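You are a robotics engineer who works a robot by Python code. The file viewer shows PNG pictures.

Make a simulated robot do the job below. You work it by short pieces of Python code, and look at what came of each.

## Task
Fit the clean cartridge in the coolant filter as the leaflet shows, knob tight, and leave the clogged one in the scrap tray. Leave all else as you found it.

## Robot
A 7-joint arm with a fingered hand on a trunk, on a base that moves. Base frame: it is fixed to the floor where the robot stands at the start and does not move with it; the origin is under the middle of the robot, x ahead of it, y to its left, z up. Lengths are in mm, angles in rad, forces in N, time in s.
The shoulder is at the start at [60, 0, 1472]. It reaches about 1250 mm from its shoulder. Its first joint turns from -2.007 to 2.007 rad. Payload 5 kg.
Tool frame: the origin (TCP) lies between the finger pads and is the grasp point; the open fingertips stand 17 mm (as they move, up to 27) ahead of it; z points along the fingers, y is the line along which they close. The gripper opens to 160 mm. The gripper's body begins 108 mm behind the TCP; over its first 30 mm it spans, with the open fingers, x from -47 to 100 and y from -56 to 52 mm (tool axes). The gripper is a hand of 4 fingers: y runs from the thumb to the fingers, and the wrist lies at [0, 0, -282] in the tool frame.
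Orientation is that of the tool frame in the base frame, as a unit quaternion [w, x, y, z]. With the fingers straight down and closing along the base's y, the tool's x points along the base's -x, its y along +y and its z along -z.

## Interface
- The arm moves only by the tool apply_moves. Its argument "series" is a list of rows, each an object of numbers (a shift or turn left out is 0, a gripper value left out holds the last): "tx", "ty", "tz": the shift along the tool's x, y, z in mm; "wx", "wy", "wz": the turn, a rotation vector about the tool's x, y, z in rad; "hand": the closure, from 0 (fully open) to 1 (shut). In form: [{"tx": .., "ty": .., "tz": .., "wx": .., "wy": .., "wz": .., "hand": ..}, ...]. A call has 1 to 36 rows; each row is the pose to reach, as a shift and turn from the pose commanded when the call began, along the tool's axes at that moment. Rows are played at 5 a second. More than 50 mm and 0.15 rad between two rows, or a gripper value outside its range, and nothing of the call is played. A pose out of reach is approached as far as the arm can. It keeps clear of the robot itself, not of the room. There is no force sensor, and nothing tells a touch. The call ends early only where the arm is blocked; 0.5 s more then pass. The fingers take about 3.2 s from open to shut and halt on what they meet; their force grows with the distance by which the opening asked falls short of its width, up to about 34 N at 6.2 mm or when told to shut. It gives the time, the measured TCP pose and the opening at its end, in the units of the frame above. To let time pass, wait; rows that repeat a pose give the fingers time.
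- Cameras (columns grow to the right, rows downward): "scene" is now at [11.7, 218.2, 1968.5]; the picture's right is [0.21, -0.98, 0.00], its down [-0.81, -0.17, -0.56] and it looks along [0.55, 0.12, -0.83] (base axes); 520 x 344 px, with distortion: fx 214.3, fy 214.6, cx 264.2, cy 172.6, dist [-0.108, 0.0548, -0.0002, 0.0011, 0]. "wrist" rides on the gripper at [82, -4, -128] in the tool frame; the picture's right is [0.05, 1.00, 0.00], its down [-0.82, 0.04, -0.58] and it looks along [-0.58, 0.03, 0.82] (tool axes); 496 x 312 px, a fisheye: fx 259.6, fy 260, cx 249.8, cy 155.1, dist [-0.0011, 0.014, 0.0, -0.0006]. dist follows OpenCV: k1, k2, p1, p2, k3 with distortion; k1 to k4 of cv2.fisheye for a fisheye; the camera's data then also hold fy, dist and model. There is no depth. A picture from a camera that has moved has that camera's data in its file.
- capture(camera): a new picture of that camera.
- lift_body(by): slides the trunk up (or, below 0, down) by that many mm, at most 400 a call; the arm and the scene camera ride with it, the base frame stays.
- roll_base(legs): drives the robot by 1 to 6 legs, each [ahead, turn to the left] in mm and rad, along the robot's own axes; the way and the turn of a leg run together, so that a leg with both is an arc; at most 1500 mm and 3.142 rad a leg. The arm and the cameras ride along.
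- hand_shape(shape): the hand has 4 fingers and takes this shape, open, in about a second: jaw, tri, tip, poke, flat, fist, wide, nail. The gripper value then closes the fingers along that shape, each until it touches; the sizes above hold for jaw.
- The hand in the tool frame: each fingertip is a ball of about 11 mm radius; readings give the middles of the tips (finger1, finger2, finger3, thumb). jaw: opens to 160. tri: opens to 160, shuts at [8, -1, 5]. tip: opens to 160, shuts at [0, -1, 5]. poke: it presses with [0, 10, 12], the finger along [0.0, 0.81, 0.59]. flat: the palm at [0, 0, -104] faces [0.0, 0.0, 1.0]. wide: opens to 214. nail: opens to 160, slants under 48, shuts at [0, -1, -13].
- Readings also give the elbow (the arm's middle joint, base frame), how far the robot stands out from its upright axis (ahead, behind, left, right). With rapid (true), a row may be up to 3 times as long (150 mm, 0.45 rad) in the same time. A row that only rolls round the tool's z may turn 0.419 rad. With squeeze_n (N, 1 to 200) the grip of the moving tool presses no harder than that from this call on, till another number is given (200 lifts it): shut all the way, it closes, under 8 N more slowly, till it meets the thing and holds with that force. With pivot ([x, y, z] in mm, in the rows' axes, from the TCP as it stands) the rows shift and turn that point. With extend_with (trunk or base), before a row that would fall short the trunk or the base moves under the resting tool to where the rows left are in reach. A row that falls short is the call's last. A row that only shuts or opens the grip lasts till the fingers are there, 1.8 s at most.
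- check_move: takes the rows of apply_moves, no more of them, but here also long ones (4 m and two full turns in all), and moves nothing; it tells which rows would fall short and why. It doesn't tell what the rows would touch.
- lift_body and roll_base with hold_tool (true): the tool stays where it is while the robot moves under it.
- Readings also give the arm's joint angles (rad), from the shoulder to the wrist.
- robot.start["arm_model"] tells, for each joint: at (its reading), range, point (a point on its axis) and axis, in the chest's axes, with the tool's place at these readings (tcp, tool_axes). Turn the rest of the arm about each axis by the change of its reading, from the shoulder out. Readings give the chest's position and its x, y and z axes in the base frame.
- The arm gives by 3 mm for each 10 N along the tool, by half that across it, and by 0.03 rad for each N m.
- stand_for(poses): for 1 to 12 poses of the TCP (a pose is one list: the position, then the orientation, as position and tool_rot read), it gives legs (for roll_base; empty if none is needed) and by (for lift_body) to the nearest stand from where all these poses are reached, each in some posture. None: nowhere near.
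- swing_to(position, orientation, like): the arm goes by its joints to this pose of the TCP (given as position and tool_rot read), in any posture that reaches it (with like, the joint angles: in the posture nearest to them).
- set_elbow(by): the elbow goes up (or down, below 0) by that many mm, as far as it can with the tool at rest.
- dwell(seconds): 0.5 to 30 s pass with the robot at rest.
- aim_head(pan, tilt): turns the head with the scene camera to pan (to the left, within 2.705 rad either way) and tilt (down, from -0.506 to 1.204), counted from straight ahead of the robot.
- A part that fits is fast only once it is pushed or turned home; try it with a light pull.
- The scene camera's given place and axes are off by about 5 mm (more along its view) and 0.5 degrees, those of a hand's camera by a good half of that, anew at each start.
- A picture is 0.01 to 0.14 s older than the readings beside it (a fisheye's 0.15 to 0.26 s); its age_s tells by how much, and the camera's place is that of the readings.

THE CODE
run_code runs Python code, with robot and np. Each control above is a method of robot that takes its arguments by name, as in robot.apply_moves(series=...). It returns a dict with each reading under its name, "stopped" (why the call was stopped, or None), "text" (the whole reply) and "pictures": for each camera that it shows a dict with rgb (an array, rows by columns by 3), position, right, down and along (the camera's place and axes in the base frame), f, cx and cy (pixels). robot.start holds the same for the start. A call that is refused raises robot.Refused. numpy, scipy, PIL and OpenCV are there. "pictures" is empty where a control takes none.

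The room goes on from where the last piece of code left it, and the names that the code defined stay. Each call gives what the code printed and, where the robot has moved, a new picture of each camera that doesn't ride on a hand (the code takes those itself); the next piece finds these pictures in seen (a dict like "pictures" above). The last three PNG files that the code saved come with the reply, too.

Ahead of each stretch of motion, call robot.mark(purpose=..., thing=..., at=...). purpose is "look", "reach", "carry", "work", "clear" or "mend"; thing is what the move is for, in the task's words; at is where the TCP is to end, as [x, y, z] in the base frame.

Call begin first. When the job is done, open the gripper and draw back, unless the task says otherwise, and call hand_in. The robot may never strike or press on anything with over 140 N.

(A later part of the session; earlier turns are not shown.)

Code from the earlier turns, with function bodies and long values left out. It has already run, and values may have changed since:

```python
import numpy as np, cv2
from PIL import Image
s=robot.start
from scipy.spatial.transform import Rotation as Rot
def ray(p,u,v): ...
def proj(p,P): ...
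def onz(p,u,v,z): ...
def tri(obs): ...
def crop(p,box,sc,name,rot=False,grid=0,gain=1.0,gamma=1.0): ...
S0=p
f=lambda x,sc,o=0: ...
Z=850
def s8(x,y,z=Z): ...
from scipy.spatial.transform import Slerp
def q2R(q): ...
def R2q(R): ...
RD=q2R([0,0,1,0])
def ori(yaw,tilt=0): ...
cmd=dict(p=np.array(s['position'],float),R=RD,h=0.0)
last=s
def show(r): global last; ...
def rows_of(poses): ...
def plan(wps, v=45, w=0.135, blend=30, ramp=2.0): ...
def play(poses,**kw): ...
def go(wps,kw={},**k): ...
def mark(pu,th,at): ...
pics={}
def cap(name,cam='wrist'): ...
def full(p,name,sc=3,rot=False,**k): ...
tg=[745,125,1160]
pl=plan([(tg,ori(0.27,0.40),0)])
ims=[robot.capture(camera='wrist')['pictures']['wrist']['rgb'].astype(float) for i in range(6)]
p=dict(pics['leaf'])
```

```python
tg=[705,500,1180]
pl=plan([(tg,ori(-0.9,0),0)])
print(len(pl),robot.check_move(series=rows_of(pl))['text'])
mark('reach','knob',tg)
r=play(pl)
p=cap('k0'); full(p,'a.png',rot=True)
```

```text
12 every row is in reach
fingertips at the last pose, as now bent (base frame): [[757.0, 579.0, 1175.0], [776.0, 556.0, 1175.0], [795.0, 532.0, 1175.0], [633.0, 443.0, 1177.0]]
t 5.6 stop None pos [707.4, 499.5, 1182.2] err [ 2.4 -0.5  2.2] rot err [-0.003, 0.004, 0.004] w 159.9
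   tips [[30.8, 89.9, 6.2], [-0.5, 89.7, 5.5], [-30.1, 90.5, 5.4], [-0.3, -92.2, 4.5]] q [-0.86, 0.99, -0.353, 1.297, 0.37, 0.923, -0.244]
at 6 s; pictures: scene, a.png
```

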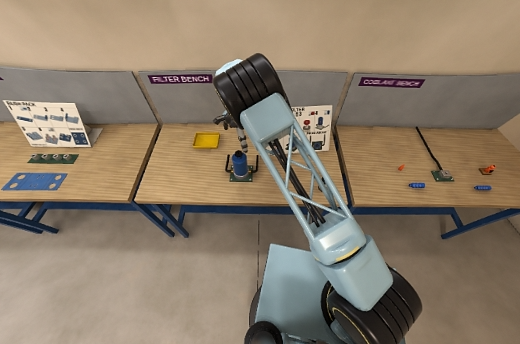

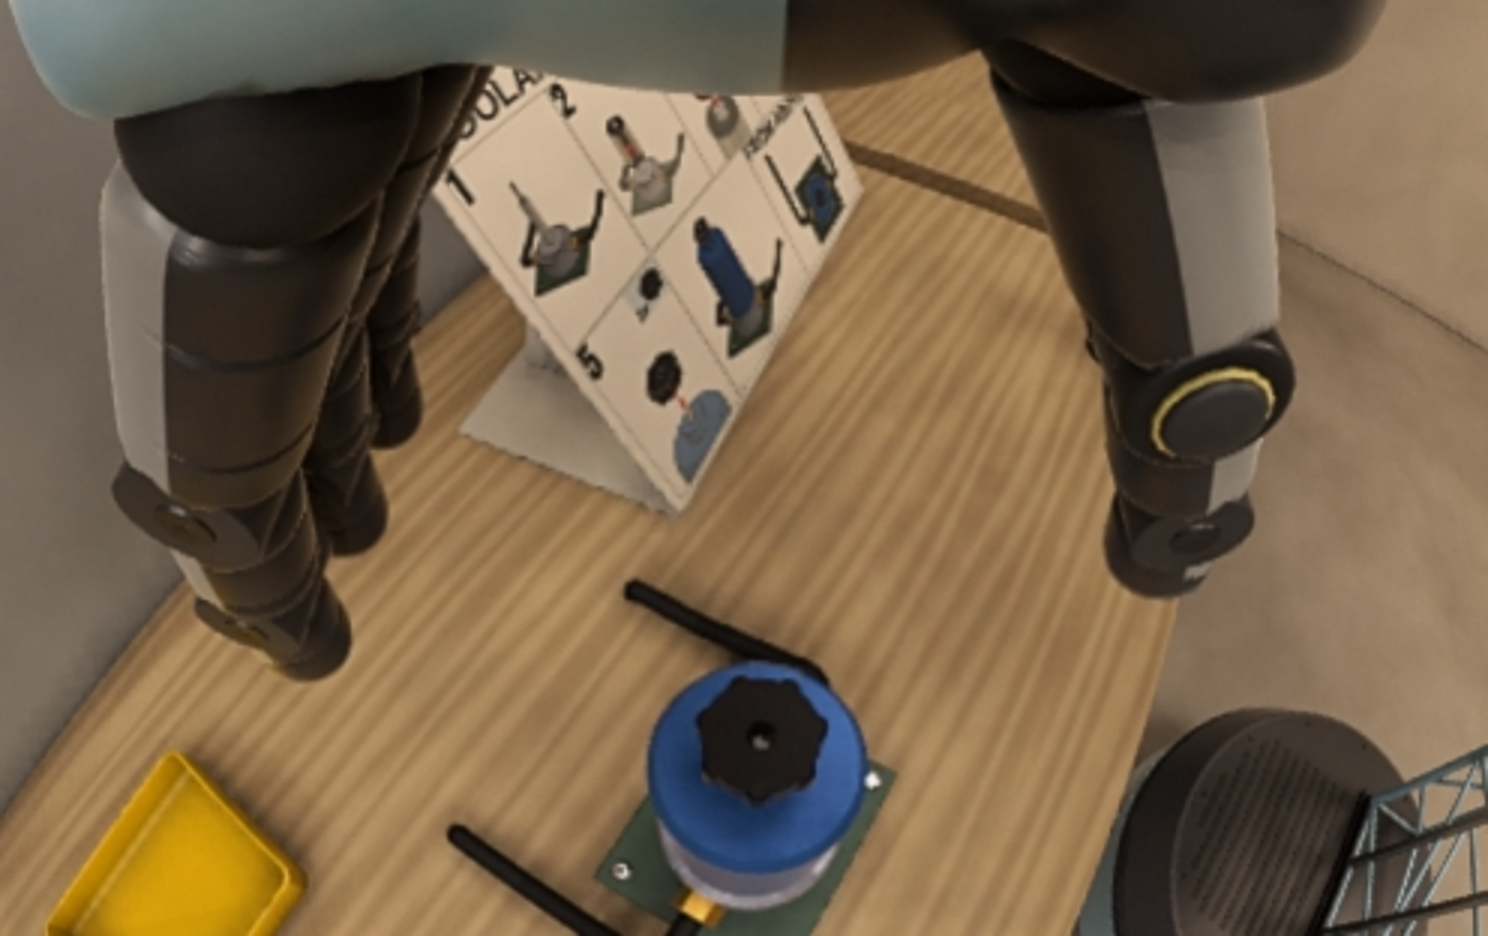

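```python
def r3(x,y,sc=3): return (495-f(x,sc),311-f(y,sc))
L=pics['leaf'];K0=pics['k0']
print('screw FR',tri([(L,*r3(158,892)),(K0,*r3(873,779))]))
print('hose R end',tri([(L,*r3(341,689)),(K0,*r3(634,591))]))
print('hose L end',tri([(L,*r3(155,639)),(K0,*r3(457,835))]))
print('leaf BL',tri([(L,*r3(422,703)),(K0,*r3(679,514))]))
print('knob',tri([(S0,f(470,8,180),f(508,8,90)),(K0,*r3(762,735))]))
mark('reach','knob',cmd['p'])
r=robot.roll_base(legs=[[0,1.40],[330,0],[110,-1.0]],hold_tool=True)
print(r['text']); show(r)
p=cap('k1'); full(p,'a.png',rot=True)
```

```text
screw FR (array([657.9, 438.5, 869.3]), [2.1, 2.1])
hose R end (array([848.6, 439.9, 861.6]), [2.6, 2.6])
hose L end (array([811.1, 626.4, 863.2]), [2.4, 2.4])
leaf BL (array([866.1, 378.5, 861.1]), [1.2, 1.2])
knob (array([ 690.6,  505.6, 1081. ]), [4.1, 4.1])
t: 32.6
position: [706.3, 496.6, 1181.8]
tool_rot: [0.001, 0.439, 0.898, 0.0]
width: 159.9
shape: jaw
fingertips: [[30.8, 89.9, 6.2], [-0.5, 89.7, 5.5], [-30.1, 90.5, 5.4], [-0.3, -92.2, 4.5]]
joint angles: [-0.052, 0.604, -0.377, 2.164, 0.492, 0.454, -0.988]
elbow: [473.8, 554.4, 1858.7]
trunk travel left (down, up): [-828.0, 162.0]
robot x, y, heading: [126.9, 410.8, 0.382]
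stands out: [680.0, 310.0, 350.0, 350.0]
chest position: [126.4, 410.8, 1472.6]
chest axes: [[0.9274, 0.3741, 0.0], [-0.3741, 0.9274, 0.0002], [0.0001, -0.0002, 1.0]]
head pan, tilt: [0.208, 0.976]
t 32.6 stop None pos [706.3, 496.6, 1181.8] err [ 1.3 -3.4  1.8] rot err [-0.001, -0.002, -0.009] w 159.9
   tips [[30.8, 89.9, 6.2], [-0.5, 89.7, 5.5], [-30.1, 90.5, 5.4], [-0.3, -92.2, 4.5]] q [-0.052, 0.604, -0.377, 2.164, 0.492, 0.454, -0.988]
at 33 s; pictures: scene, a.png
```

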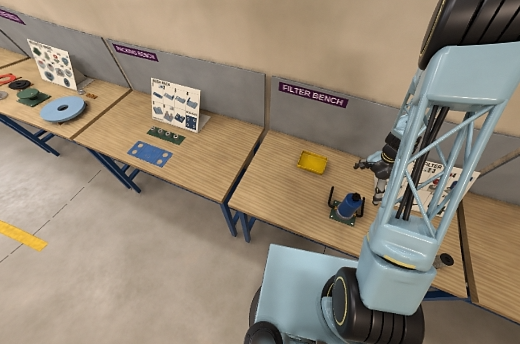

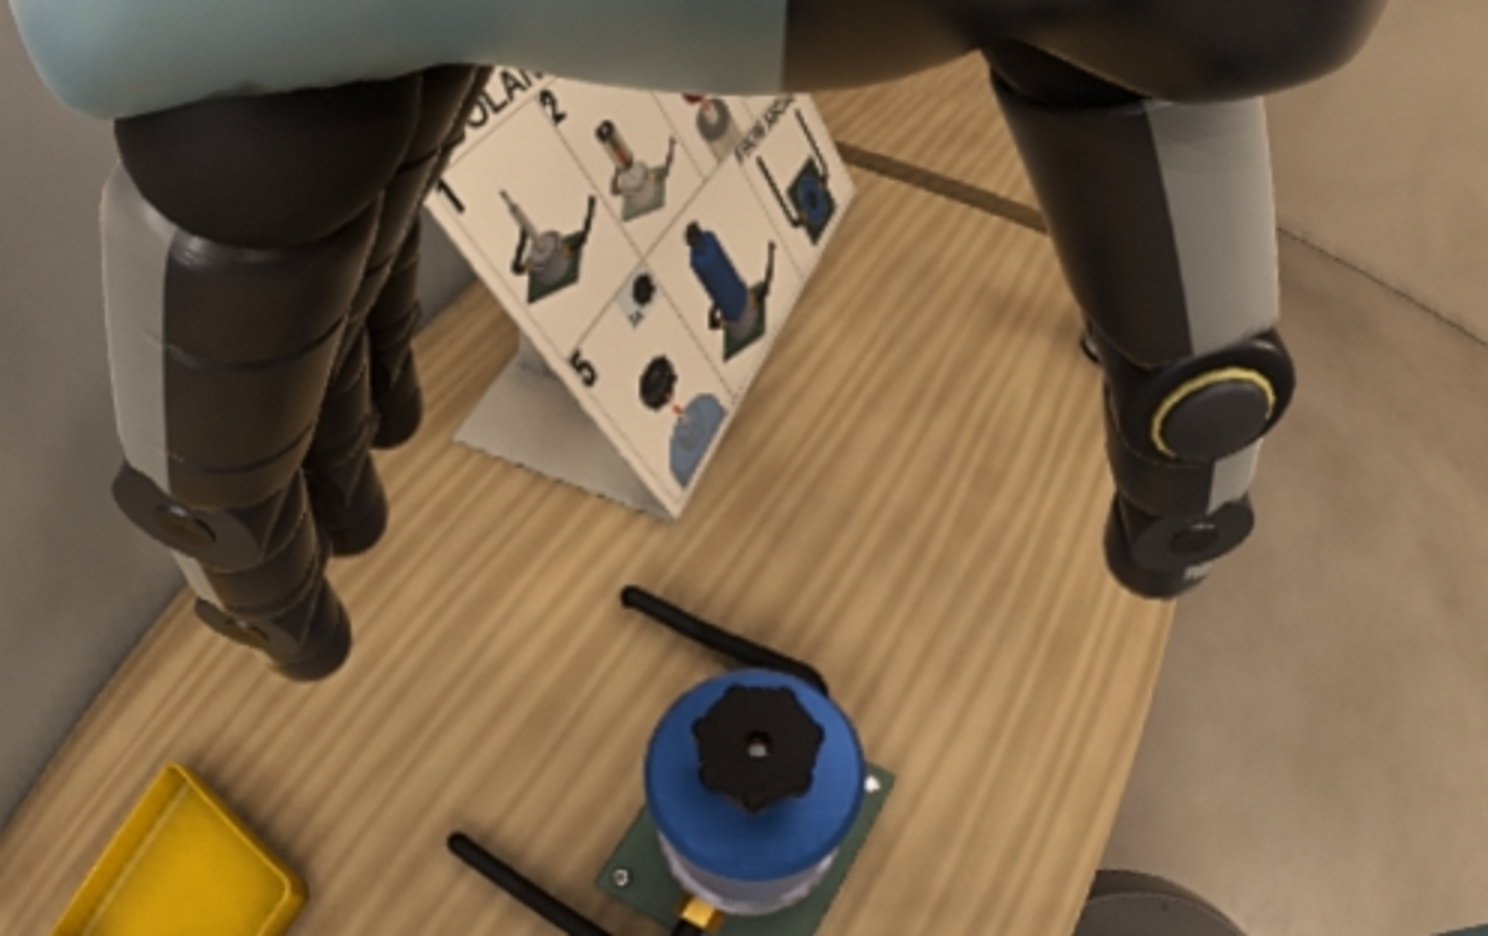

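```python
c=robot.check_move(series=[dict(tx=0)]);print(c)
S1=seen['scene'];K1=pics['k1']
crop(S1,(320,180,380,235),18,'a.png',gamma=0.7)
crop(K1,(195,0,305,100),10,'b.png',gamma=0.55)
crop(L,(430,0,496,140),8,'c.png',gamma=0.6)
```

```text
{'stopped': None, 'text': 'every row is in reach\nfingertips at the last pose, as now bent (base frame): [[759.0, 575.0, 1176.0], [778.0, 552.0, 1176.0], [796.0, 528.0, 1176.0], [634.0, 440.0, 1178.0]]', 'every row is in reach': '', 'fingertips at the last pose, as now bent (base frame)': [[759.0, 575.0, 1176.0], [778.0, 552.0, 1176.0], [796.0, 528.0, 1176.0], [634.0, 440.0, 1178.0]], 'pictures': {}}
at 33 s; pictures: scene, a.png, b.png, c.png
```

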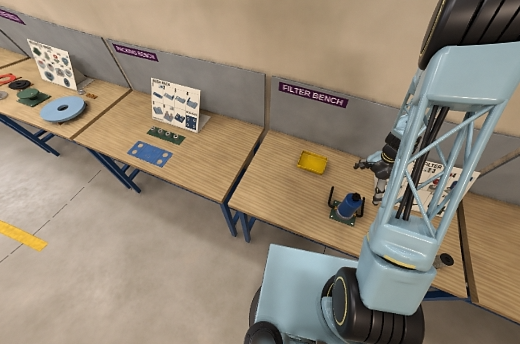

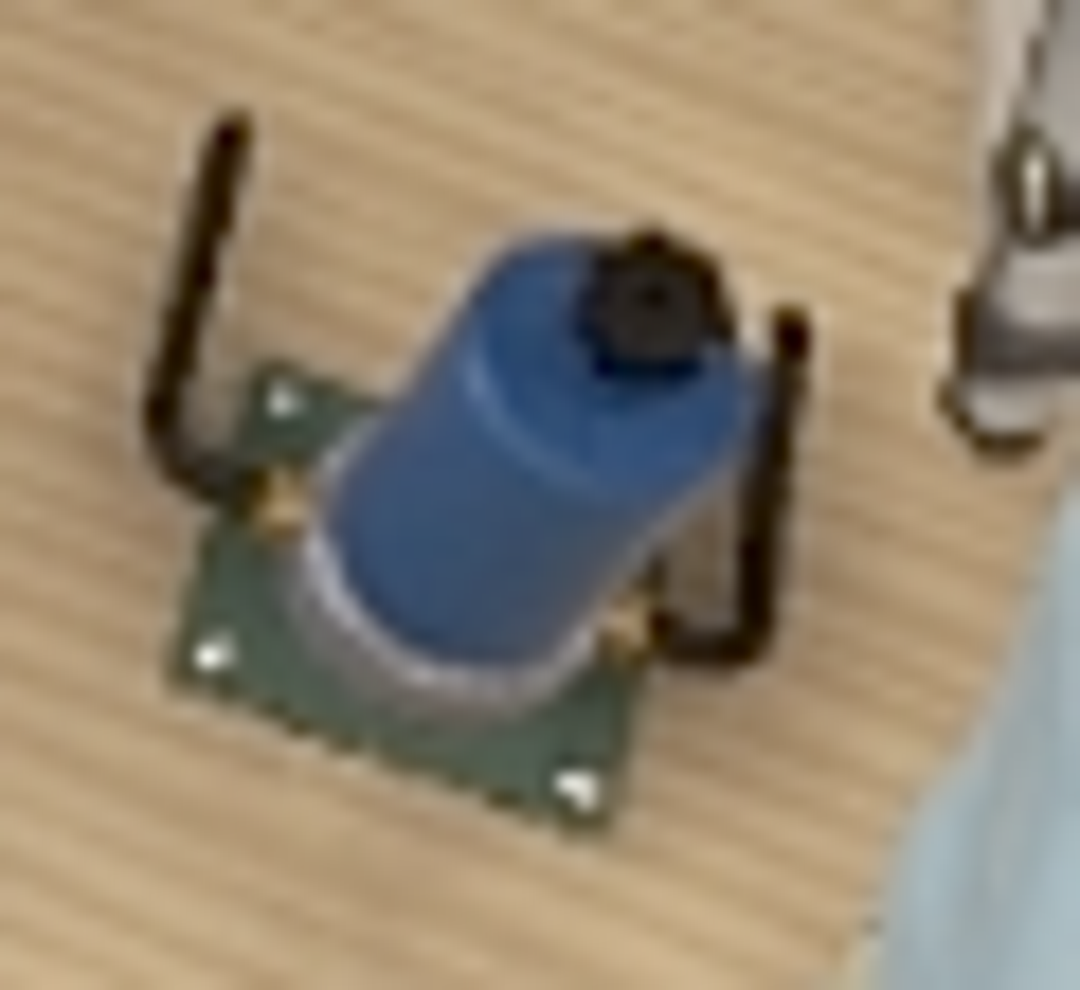

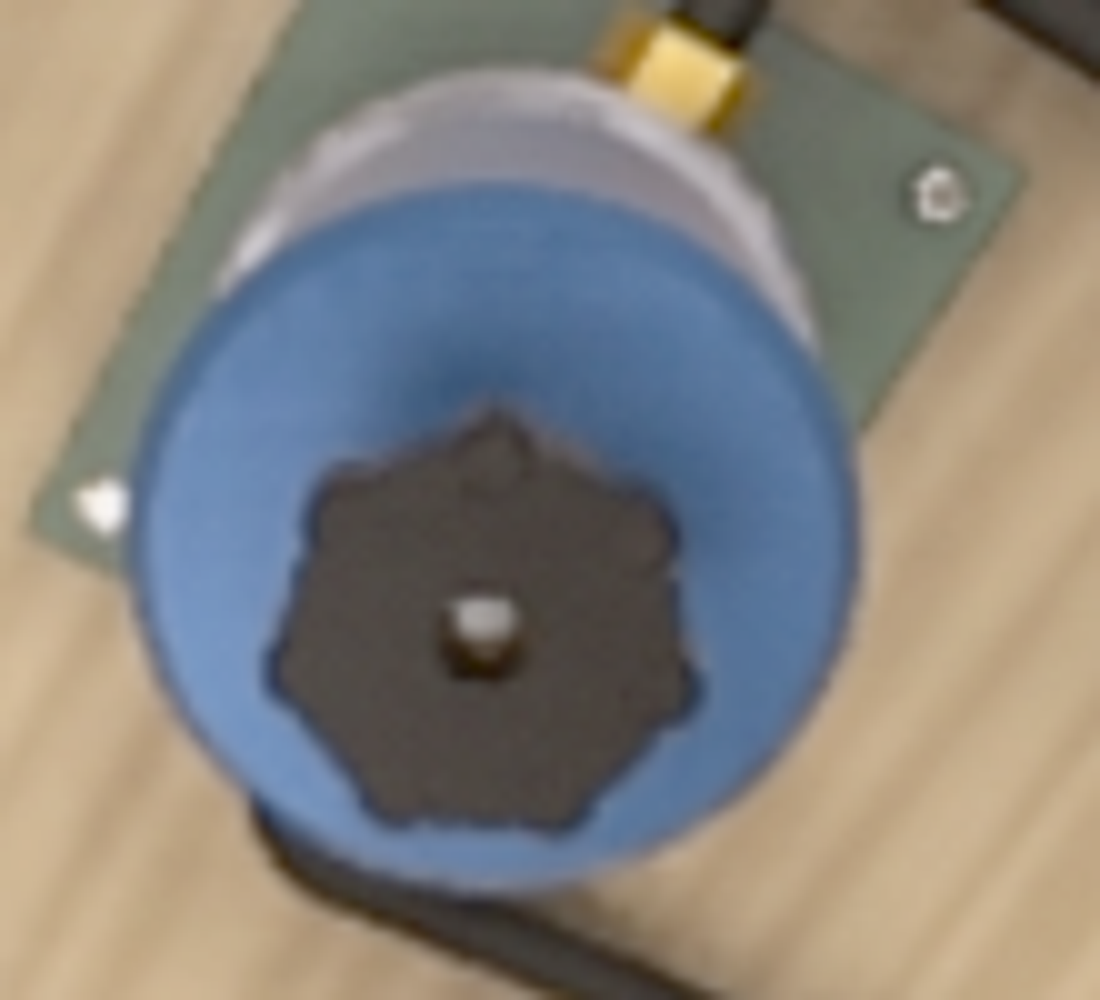

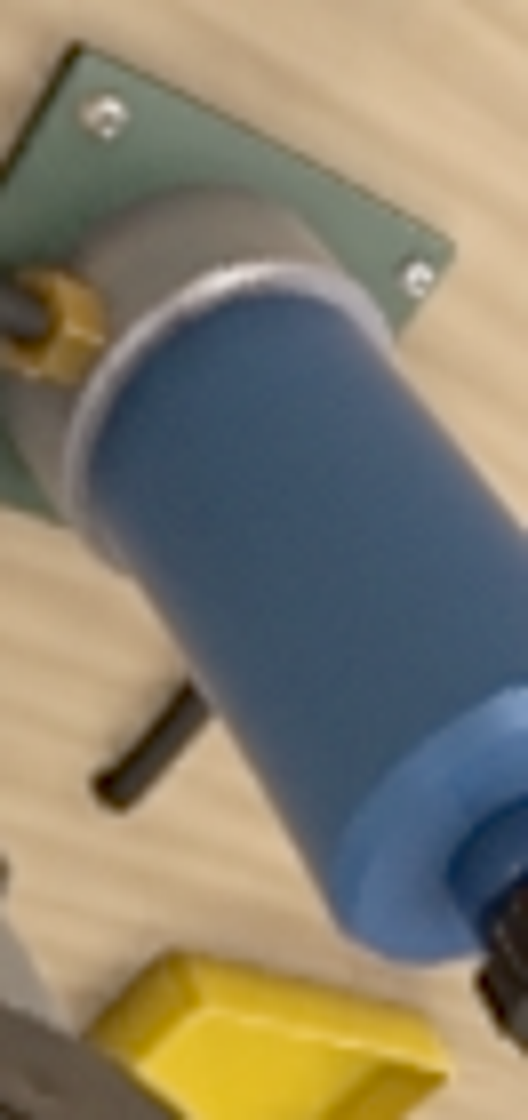

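```python
cmd.update(p=np.array([706.5,496.5,1181.0]),R=ori(-0.909))
def circ(c,r,n=90):
    a=np.linspace(0,2*np.pi,n); return np.c_[c[0]+r*np.cos(a),c[1]+r*np.sin(a),np.full(n,c[2])]
def overlay(p,box,sc,name,curves,gamma=0.6,rot=False):
    im=np.array(crop(p,box,sc,name,gamma=gamma)).copy()
    cols=[(255,0,0),(0,255,0),(255,255,0),(255,0,255),(0,255,255),(255,128,0),(255,255,255)]
    for i,c in enumerate(curves):
        uv=(proj(p,c)-np.array(box[:2])+0.5)*sc-0.5
        for x in uv:
            if np.all(np.abs(x)<1e4): cv2.circle(im,(int(round(x[0])),int(round(x[1]))),1,cols[i%7],-1)
    im=Image.fromarray(im)
    if rot: im=im.rotate(180)
    im.save(name)
def px(x,y,box,sc): return (f(x,sc,box[0]),f(y,sc,box[1]))
bL=(430,0)
scr=[tri([(L,*px(103,116,bL,8)),(K0,*r3(873,779))])]
print(scr)
for z in (866,870):
    a=onz(L,*px(103,116,bL,8),z);b=onz(L,*px(418,276,bL,8),z);c=onz(L,*r3(232,772),z); d=onz(K0,*r3(621,870),z);a2=onz(K0,*r3(873,779),z)
    print(z,a,b,c,d,a2,'centre',(b+c)/2,(a2+d)/2, (a+d)/2)
for z in (1050,1060,1070,1080): print(z,onz(K0,*r3(762,735),z),onz(K1,*px(482,640,(195,0),10),z),onz(S1,*px(655,300,(320,180),18),z))
cx,cy=700,505
cur=[circ((cx,cy,905),48),circ((cx,cy,1035),41),circ((cx,cy,1070),21)]
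overlay(L,(430,0,496,140),8,'a.png',cur);overlay(K0,(195,0,305,100),10,'b.png',cur)
```

```text
[(array([658.1, 438.4, 869.1]), [2.3, 2.3])]
866 [660.7 441.1 866. ] [636.3 556.3 866. ] [754.6 460.  866. ] [726.7 571.3 866. ] [655.8 437.7 866. ] centre [695.4 508.1 866. ] [691.2 504.5 866. ] [693.7 506.2 866. ]
870 [660.3 437.4 870. ] [636.2 551.5 870. ] [753.2 456.1 870. ] [726.  571.2 870. ] [655.7 438.8 870. ] centre [694.7 503.8 870. ] [690.9 505.  870. ] [693.2 504.3 870. ]
1050 [ 692.7  501.6 1050. ] [ 692.9  500.9 1050. ] [ 706.3  513.8 1050. ]
1060 [ 691.1  503.9 1060. ] [ 691.3  503.2 1060. ] [ 699.2  514.9 1060. ]
1070 [ 689.6  506.2 1070. ] [ 689.8  505.4 1070. ] [ 692.1  516.  1070. ]
1080 [ 688.   508.6 1080. ] [ 688.2  507.7 1080. ] [ 685.   517.2 1080. ]
at 33 s; pictures: a.png, b.png
```

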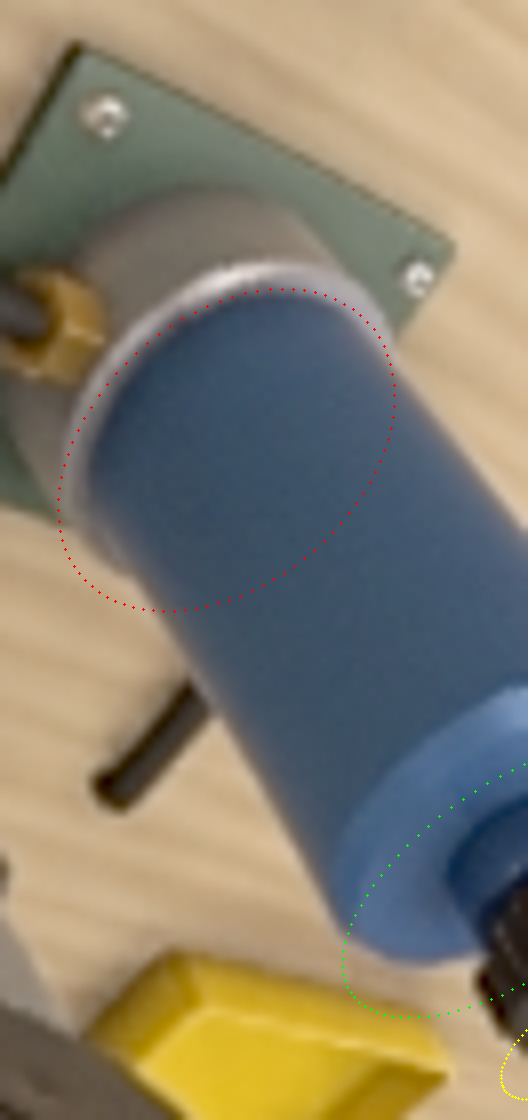

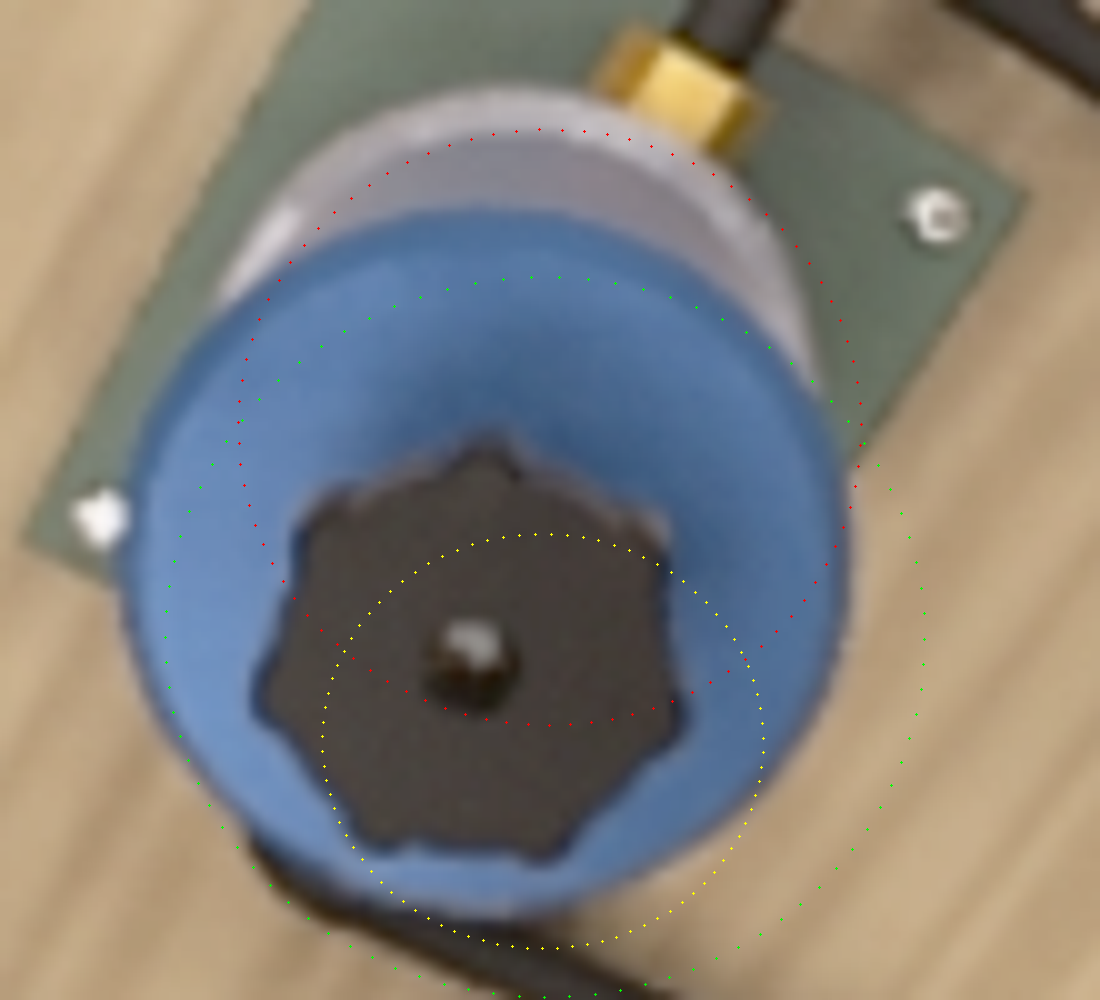

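```python
def rows_of(poses):
    out=[];prev=np.zeros(3)
    for P,R,h in poses:
        t=cmd['R'].inv().apply(P-cmd['p']); w=(cmd['R'].inv()*R).as_rotvec(); n=np.linalg.norm(w)
        if n>1e-6:
            c=[w/n*(n+2*np.pi*k) for k in (-1,0,1)]; w=min(c,key=lambda x:np.linalg.norm(x-prev))
        prev=w; w=np.where(np.abs(w)<1e-7,0,w); t=np.where(np.abs(t)<1e-6,0,t)
        out.append(dict(tx=float(t[0]),ty=float(t[1]),tz=float(t[2]),wx=float(w[0]),wy=float(w[1]),wz=float(w[2]),hand=float(h)))
    return out
tg=[692,504,1125]
mark('reach','knob',[692,504,1060])
try:
    r=go([(tg,ori(-2.9),0.25)],w=0.3)
except robot.Refused as e:
    print('refused',e); r=go([(tg,ori(-2.9),0.25)])
p=cap('k2'); full(p,'a.png',gamma=0.7)
```

```text
refused row 2 steps farther than a row can; nothing moved
t 36.3 stop None pos [692.4, 503.9, 1125.1] err [ 0.4 -0.1  0.1] rot err [-0.0, 0.002, -0.001] w 119.6
   tips [[29.9, 69.5, 6.5], [0.1, 69.1, 7.2], [-29.5, 70.3, 7.8], [0.6, -71.9, 4.4]] q [-0.34, 0.819, -0.7, 2.185, 1.107, 0.555, 0.492]
at 36 s; pictures: scene, a.png
```

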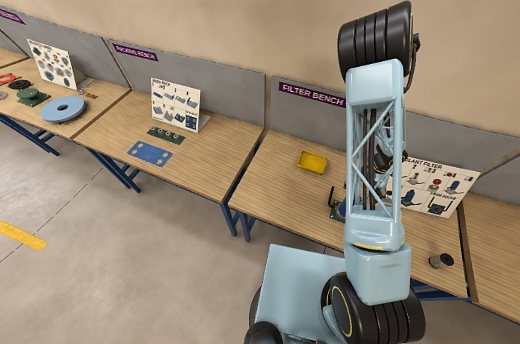

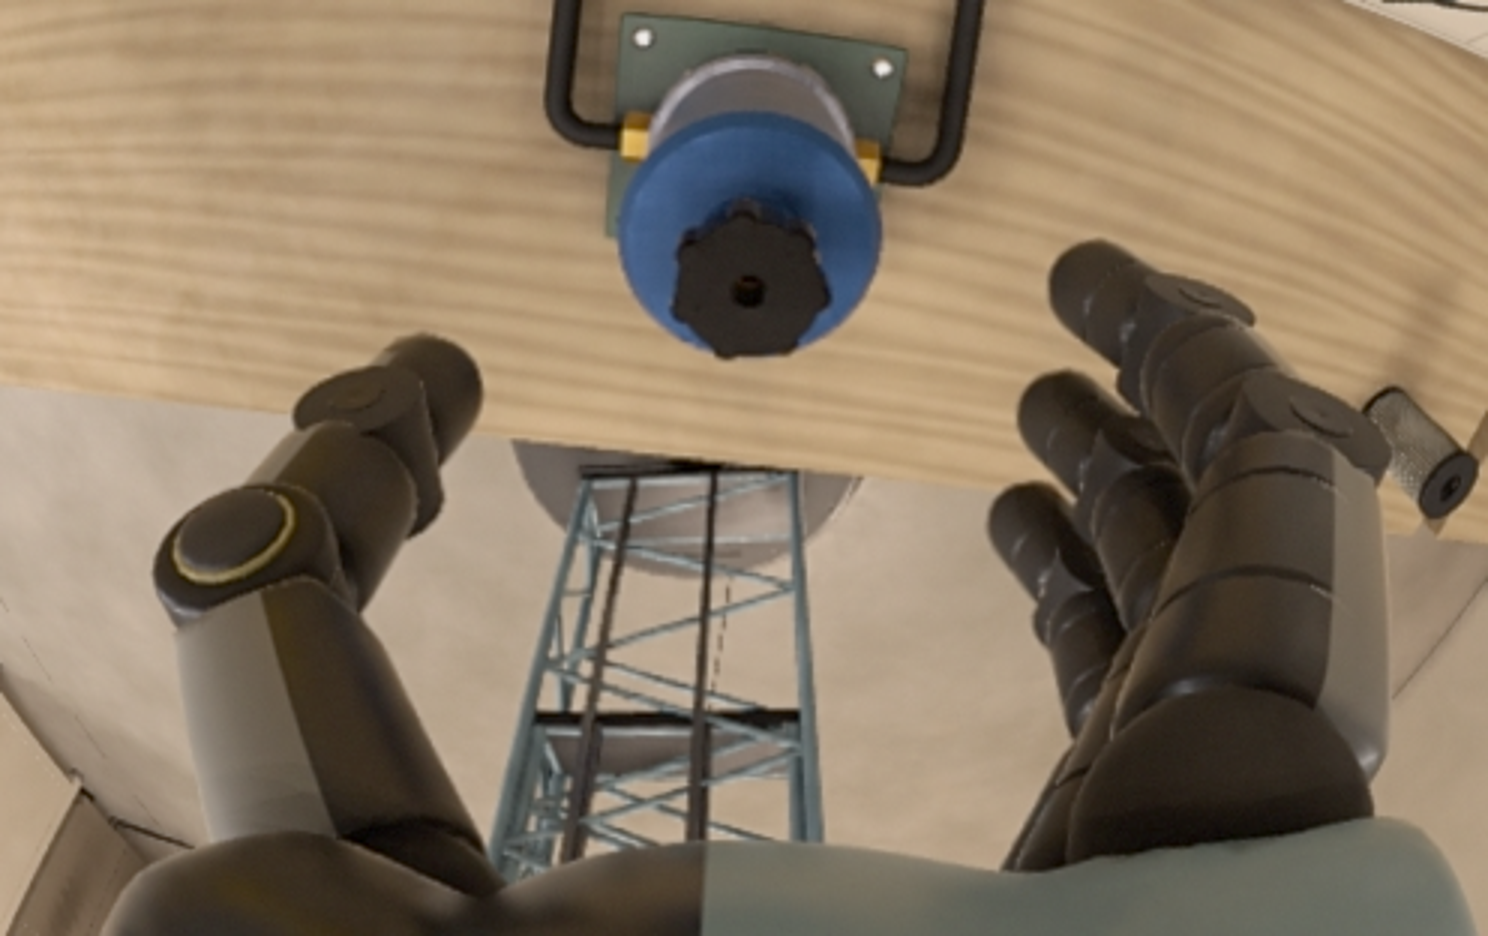

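```python
K2=pics['k2']
crop(K2,(195,0,305,130),9,'a.png',gamma=0.5)
print(tri([(K1,*px(482,640,(195,0),10)),(K2,f(749,3),f(290,3))]))
print(tri([(K0,*r3(762,735)),(K2,f(749,3),f(290,3))]))
print('screw BL',tri([(K1,*px(938,195,(195,0),10)),(K2,f(643,3),f(37,3))]))
print('screw BR',tri([(L,*r3(232,772)),(K2,f(882,3),f(67,3))]))
for z in (1050,1055,1060): print(z,onz(K2,f(749,3),f(290,3),z))
```

```text
(array([ 692.1,  504.1, 1056.7]), [1.6, 1.6])
(array([ 692. ,  504.3, 1056.2]), [1.3, 1.3])
screw BL (array([729.8, 571.1, 848. ]), [1.1, 1.1])
screw BR (array([752.3, 456.9, 869.5]), [1.1, 1.1])
1050 [ 689.9  504.9 1050. ]
1055 [ 691.9  505.5 1055. ]
1060 [ 693.9  506.1 1060. ]
at 36 s; pictures: a.png
```

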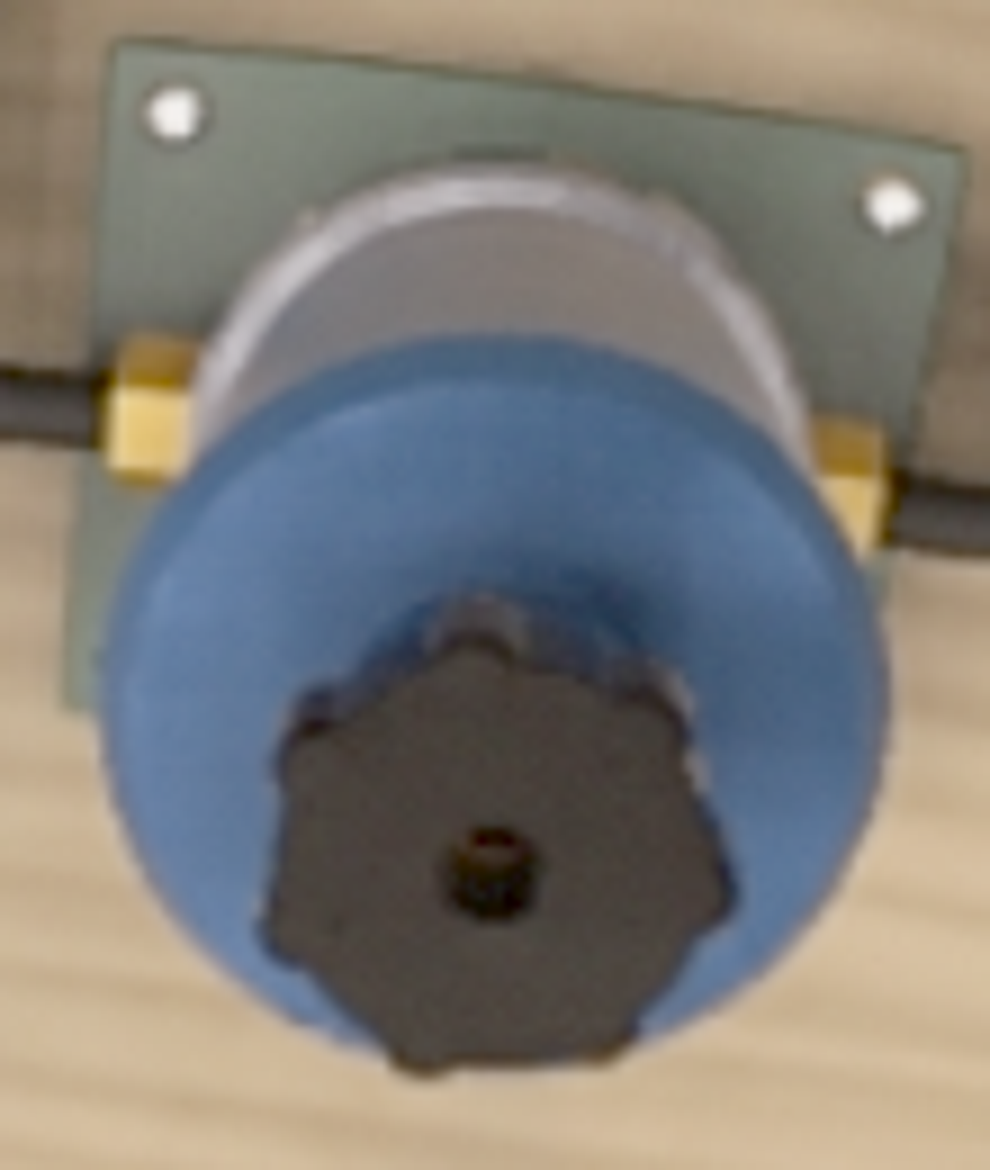

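```python
tg=[692,504,1082]
pl=plan([(tg,ori(-4.7),0.53)],w=0.145)
print(len(pl),robot.check_move(series=rows_of(pl))['text'])
r=play(pl)
p=cap('k3'); full(p,'a.png',gamma=0.7); crop(p,(195,40,305,170),9,'b.png',gamma=0.5)
```

```text
15 every row is in reach
fingertips at the last pose, as now bent (base frame): [[623.0, 473.0, 1076.0], [622.0, 503.0, 1076.0], [622.0, 533.0, 1076.0], [764.0, 504.0, 1079.0]]
t 39.7 stop None pos [691.1, 503.8, 1082.5] err [-0.9 -0.2  0.5] rot err [0.001, -0.001, -0.004] w 74.2
   tips [[30.3, 47.8, 5.8], [0.7, 47.4, 5.5], [-30.4, 48.0, 6.3], [0.6, -49.6, 4.0]] q [-0.463, 1.016, -0.848, 2.171, 1.395, 0.705, 2.101]
at 40 s; pictures: scene, a.png, b.png
```

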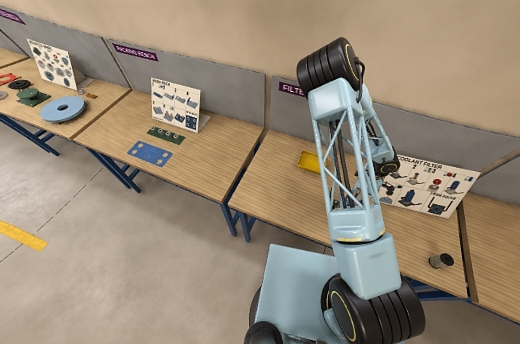

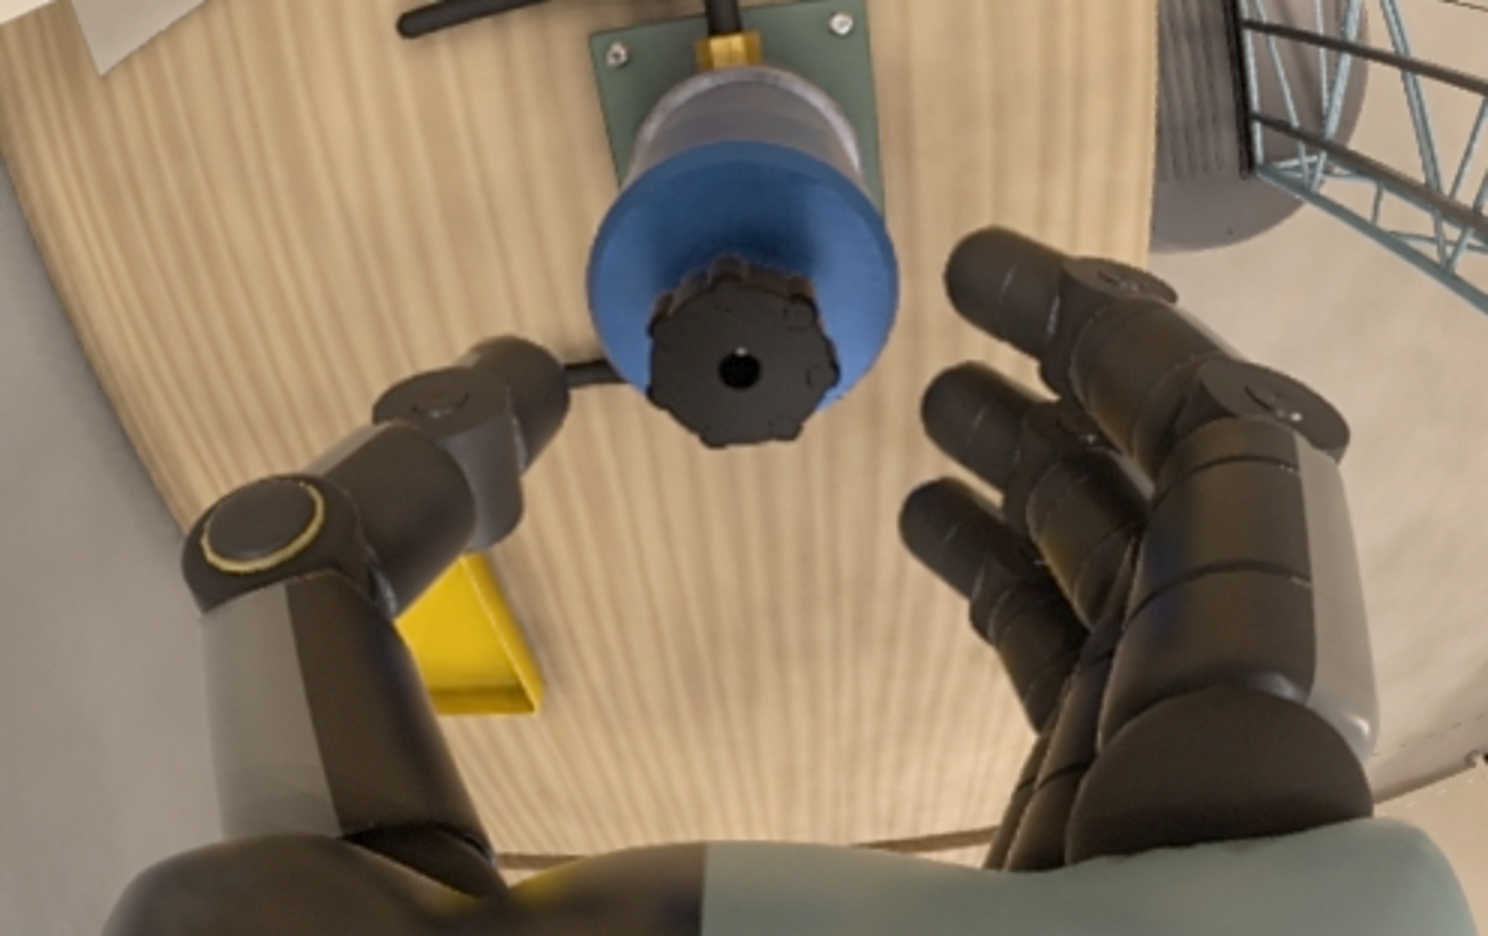

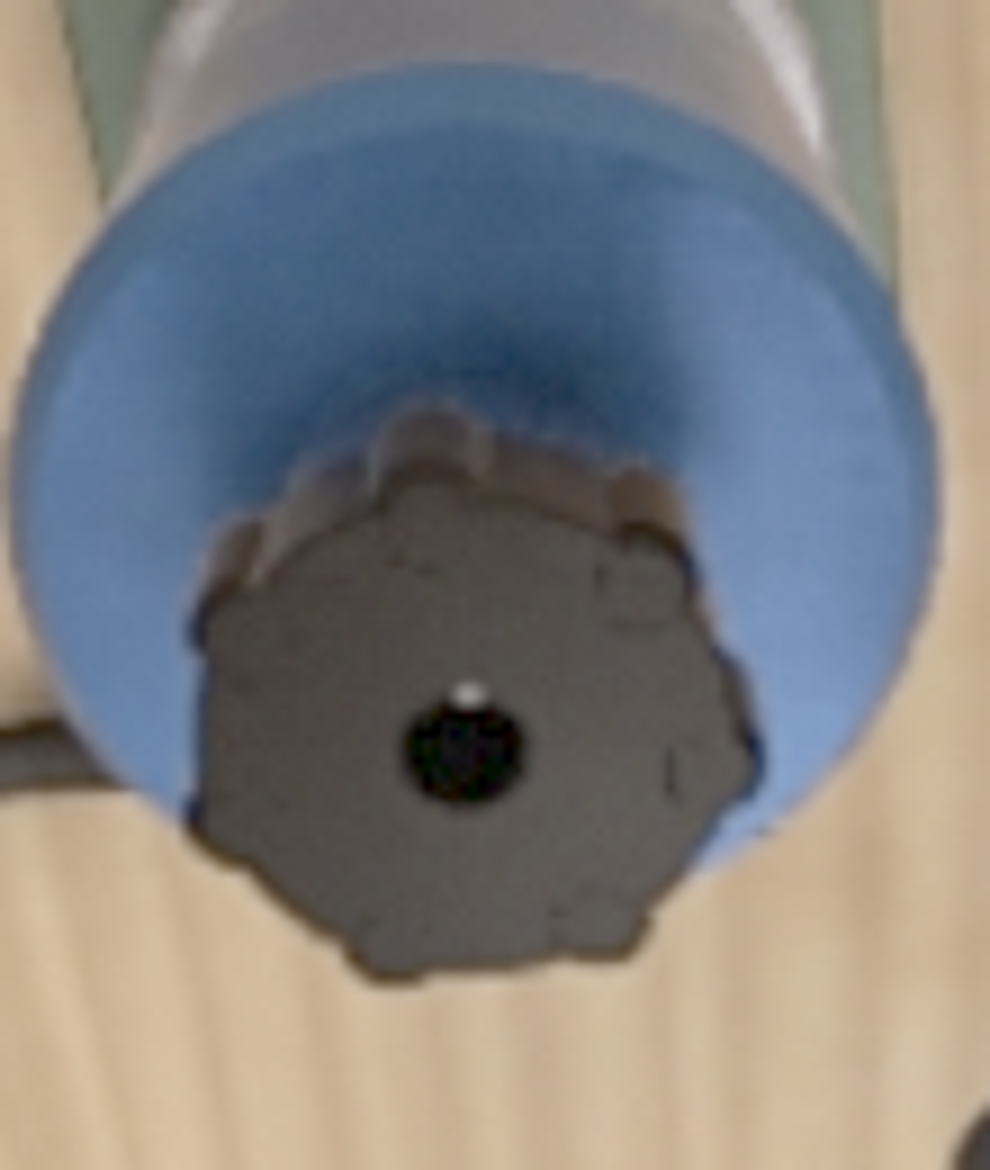

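```python
from scipy.optimize import least_squares
K3=pics['k3']
# nominal camera in the tool frame, from a reading
Rt=q2R(last['tool_rot']); 
def camR(p): return np.c_[p['right'],p['down'],p['along']]
CT0=Rt.inv().apply(K3['position']-np.array(last['position'])); CR0=Rt.inv().as_matrix()@camR(K3)
print(CT0); print(np.round(CR0.T,4).tolist())
CR0=Rot.from_matrix(CR0)
def toolpose(p):
    R=Rot.from_matrix(camR(p))*CR0.inv(); return np.array(p['position'])-R.apply(CT0),R
def mk(p,P,R,ct,cr):
    M=(R*cr).as_matrix(); q=dict(p); q.update(position=P+R.apply(ct),right=M[:,0],down=M[:,1],along=M[:,2]); return q
def n3(x,y): return (f(x,3),f(y,3))
obs={'knob':[('k0',r3(762,735)),('k1',px(482,640,(195,0),10)),('k2',px(491,874,(195,0),9)),('k3',px(465,750,(195,40),9))],
 'sFR':[('leaf',px(103,116,bL,8)),('k0',px(100,518,(195,0),10)),('k1',px(102,506,(195,0),10)),('k3',n3(841,22))],
 'sBL':[('k0',px(938,216,(195,0),10)),('k1',px(938,195,(195,0),10)),('k2',px(175,113,(195,0),9))],
 'sBR':[('leaf',r3(232,772)),('k2',px(893,204,(195,0),9)),('k3',n3(616,54))],
 'hR':[('leaf',r3(341,689)),('k0',r3(634,591)),('k1',r3(630,597)),('k3',n3(408,26))],
 'hL':[('leaf',r3(155,639)),('k0',r3(457,835)),('k1',r3(457,843))],
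 'lBL':[('leaf',r3(422,703)),('k0',r3(679,514)),('k1',r3(673,519)),('k3',n3(103,74))]}
views=['leaf','k0','k1','k2','k3'];names=list(obs)
X0=np.array([tri([(pics[v],*uv) for v,uv in obs[n]])[0] for n in names])
def res(x):
    ct=CT0+x[:3];cr=CR0*Rot.from_rotvec(x[3:6]);out=[x[:3]/2.5,x[3:6]/0.005];cams={}
    for i,v in enumerate(views):
        P,R=toolpose(pics[v]);d=x[6+6*i:12+6*i];cams[v]=mk(pics[v],P+d[:3],Rot.from_rotvec(d[3:])*R,ct,cr)
        out+=[d[:3]/(0.7 if v in('k1','k2','k3') else 2),d[3:]/0.003]
    X=x[6+6*len(views):].reshape(-1,3)
    for n,Xi in zip(names,X):
        for v,uv in obs[n]: out.append((proj(cams[v],Xi)[0]-uv)/(0.3 if n=='knob' else 0.5 if n[0]=='s' else 1.0))
    zs=[X[names.index(k)][2] for k in('sFR','sBL','sBR')]; out.append(np.diff(zs)/0.3)
    return np.concatenate(out)
sol=least_squares(res,np.r_[np.zeros(6+6*len(views)),X0.ravel()])
x=sol.x;print('cost',sol.cost,'dct',x[:3],'drot mrad',x[3:6]*1e3)
sd=np.sqrt(np.diag(np.linalg.inv(sol.jac.T@sol.jac)))
for n,Xi,si in zip(names,x[36:].reshape(-1,3),sd[36:].reshape(-1,3)): print(n,Xi,si)
CT=CT0+x[:3];CR=CR0*Rot.from_rotvec(x[3:6])
def fix(p,usecmd=0.0):
    P,R=toolpose(p)
    if usecmd: P=P+(p['cmd']['p']-P)*usecmd; R=R*Rot.from_rotvec((R.inv()*p['cmd']['R']).as_rotvec()*usecmd)
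    return mk(p,P,R,CT,CR)
def toolcam(p): return mk(p,np.zeros(3),Rot.identity(),CT,CR)
def ball(cam,c,r=11,n=60):
    d=np.array(c)-cam['position'];d=d/np.linalg.norm(d);a=np.cross(d,[1,0,0]);a/=np.linalg.norm(a);b=np.cross(d,a);t=np.linspace(0,2*np.pi,n)[:,None]
    return np.array(c)+r*(np.cos(t)*a+np.sin(t)*b)
tc=toolcam(K3)
overlay(tc,(140,60,370,200),6,'a.png',[ball(tc,c) for c in [[30,48,6],[0,48,6],[-30,48,6],[0,-50,4]]])
```

```text
[  81.   -4. -127.]
[[0.0518, 0.9987, 0.001], [-0.8153, 0.0428, -0.5774], [-0.5767, 0.0292, 0.8165]]
cost 2181.359649764973 dct [18.9 -1.7  0.8] drot mrad [-83.6  11.3  13.4]
knob [ 694.1  501.  1057. ] [0.5 0.5 2.9]
sFR [661.9 441.5 920.1] [0.7 0.8 3.6]
sBL [729.4 559.6 920.2] [0.8 0.9 3.6]
sBR [742.  456.7 920.4] [0.8 0.7 3.6]
hR [828.2 440.9 922. ] [1.7 1.2 4.2]
hL [794.5 609.6 939.9] [1.9 1.7 4.9]
lBL [882.5 411.6 956. ] [2.2 1.3 3.9]
at 40 s; pictures: a.png
```

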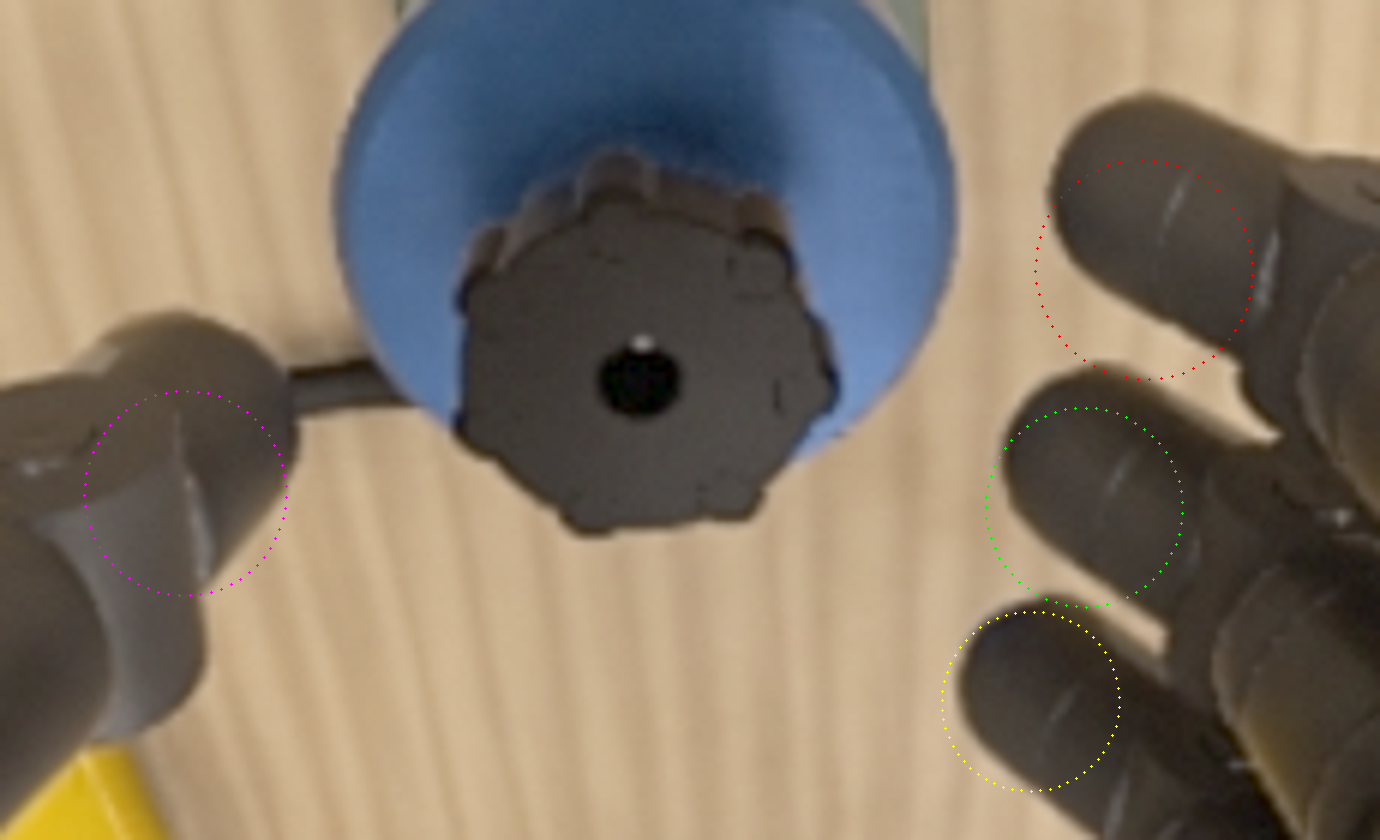

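```python
obs['lBL']=obs['lBL'][:3]
X0=np.array([tri([(pics[v],*uv) for v,uv in obs[n]])[0] for n in names])
sol=least_squares(res,np.r_[np.zeros(6+6*len(views)),X0.ravel()],loss='soft_l1')
x=sol.x;print('cost',sol.cost,'dct',x[:3],'drot mrad',x[3:6]*1e3)
print(sol.fun)
sd=np.sqrt(np.diag(np.linalg.inv(sol.jac.T@sol.jac)))
for n,Xi,si in zip(names,x[36:].reshape(-1,3),sd[36:].reshape(-1,3)): print(n,Xi,si)
CT=CT0+x[:3];CR=CR0*Rot.from_rotvec(x[3:6])
tc=toolcam(K3)
overlay(tc,(140,60,370,200),6,'a.png',[ball(tc,c) for c in [[30,48,6],[0,48,6],[-30,48,6],[0,-50,4]]])
```

```text
cost 8.70301736215971 dct [ 0.   1.3 -0.9] drot mrad [-3.7  1.1 -4.9]
[ 0.   0.5 -0.3 -0.7  0.2 -1.  -0.8 -0.2 -0.2 -0.2  0.2  0.4  0.1 -0.
 -0.4 -0.6 -0.2 -0.3 -0.2  0.7 -0.2  0.3 -0.5 -0.1 -0.3 -1.2  0.3  0.9
  0.4  0.8  1.   0.3  0.1 -0.1  0.2 -0.2  0.1 -0.3 -0.1 -0.5  0.7  0.2
 -0.3  0.1  0.2 -0.2 -0.3  0.   0.1  0.1 -0.3  0.2 -0.   1.2  0.4  0.7
 -1.5  1.6 -0.1 -0.4 -0.2 -1.5  0.6 -0.3  0.2 -0.1  0.1  0.   0.2  0.1
  0.1 -0.2  0.  -0.  -0.2  0.2  0.2 -0.2 -0.3  0.7 -0.1 -0.3 -0.3 -0.2
  0.   0.2]
knob [ 692.8  503.9 1061.1] [0.6 0.6 3.5]
sFR [657.8 437.4 869.5] [0.9 1.  4.4]
sBL [728.4 569.4 869.5] [1.1 1.3 4.5]
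sBR [750.7 456.2 869.6] [1.1 1.  4.5]
hR [847.9 439.9 863.6] [2.2 1.4 5.3]
hL [809.4 624.7 865. ] [2.2 2.4 6.4]
lBL [866.4 378.7 863.2] [2.4 1.9 5.3]
at 40 s; pictures: a.png
```

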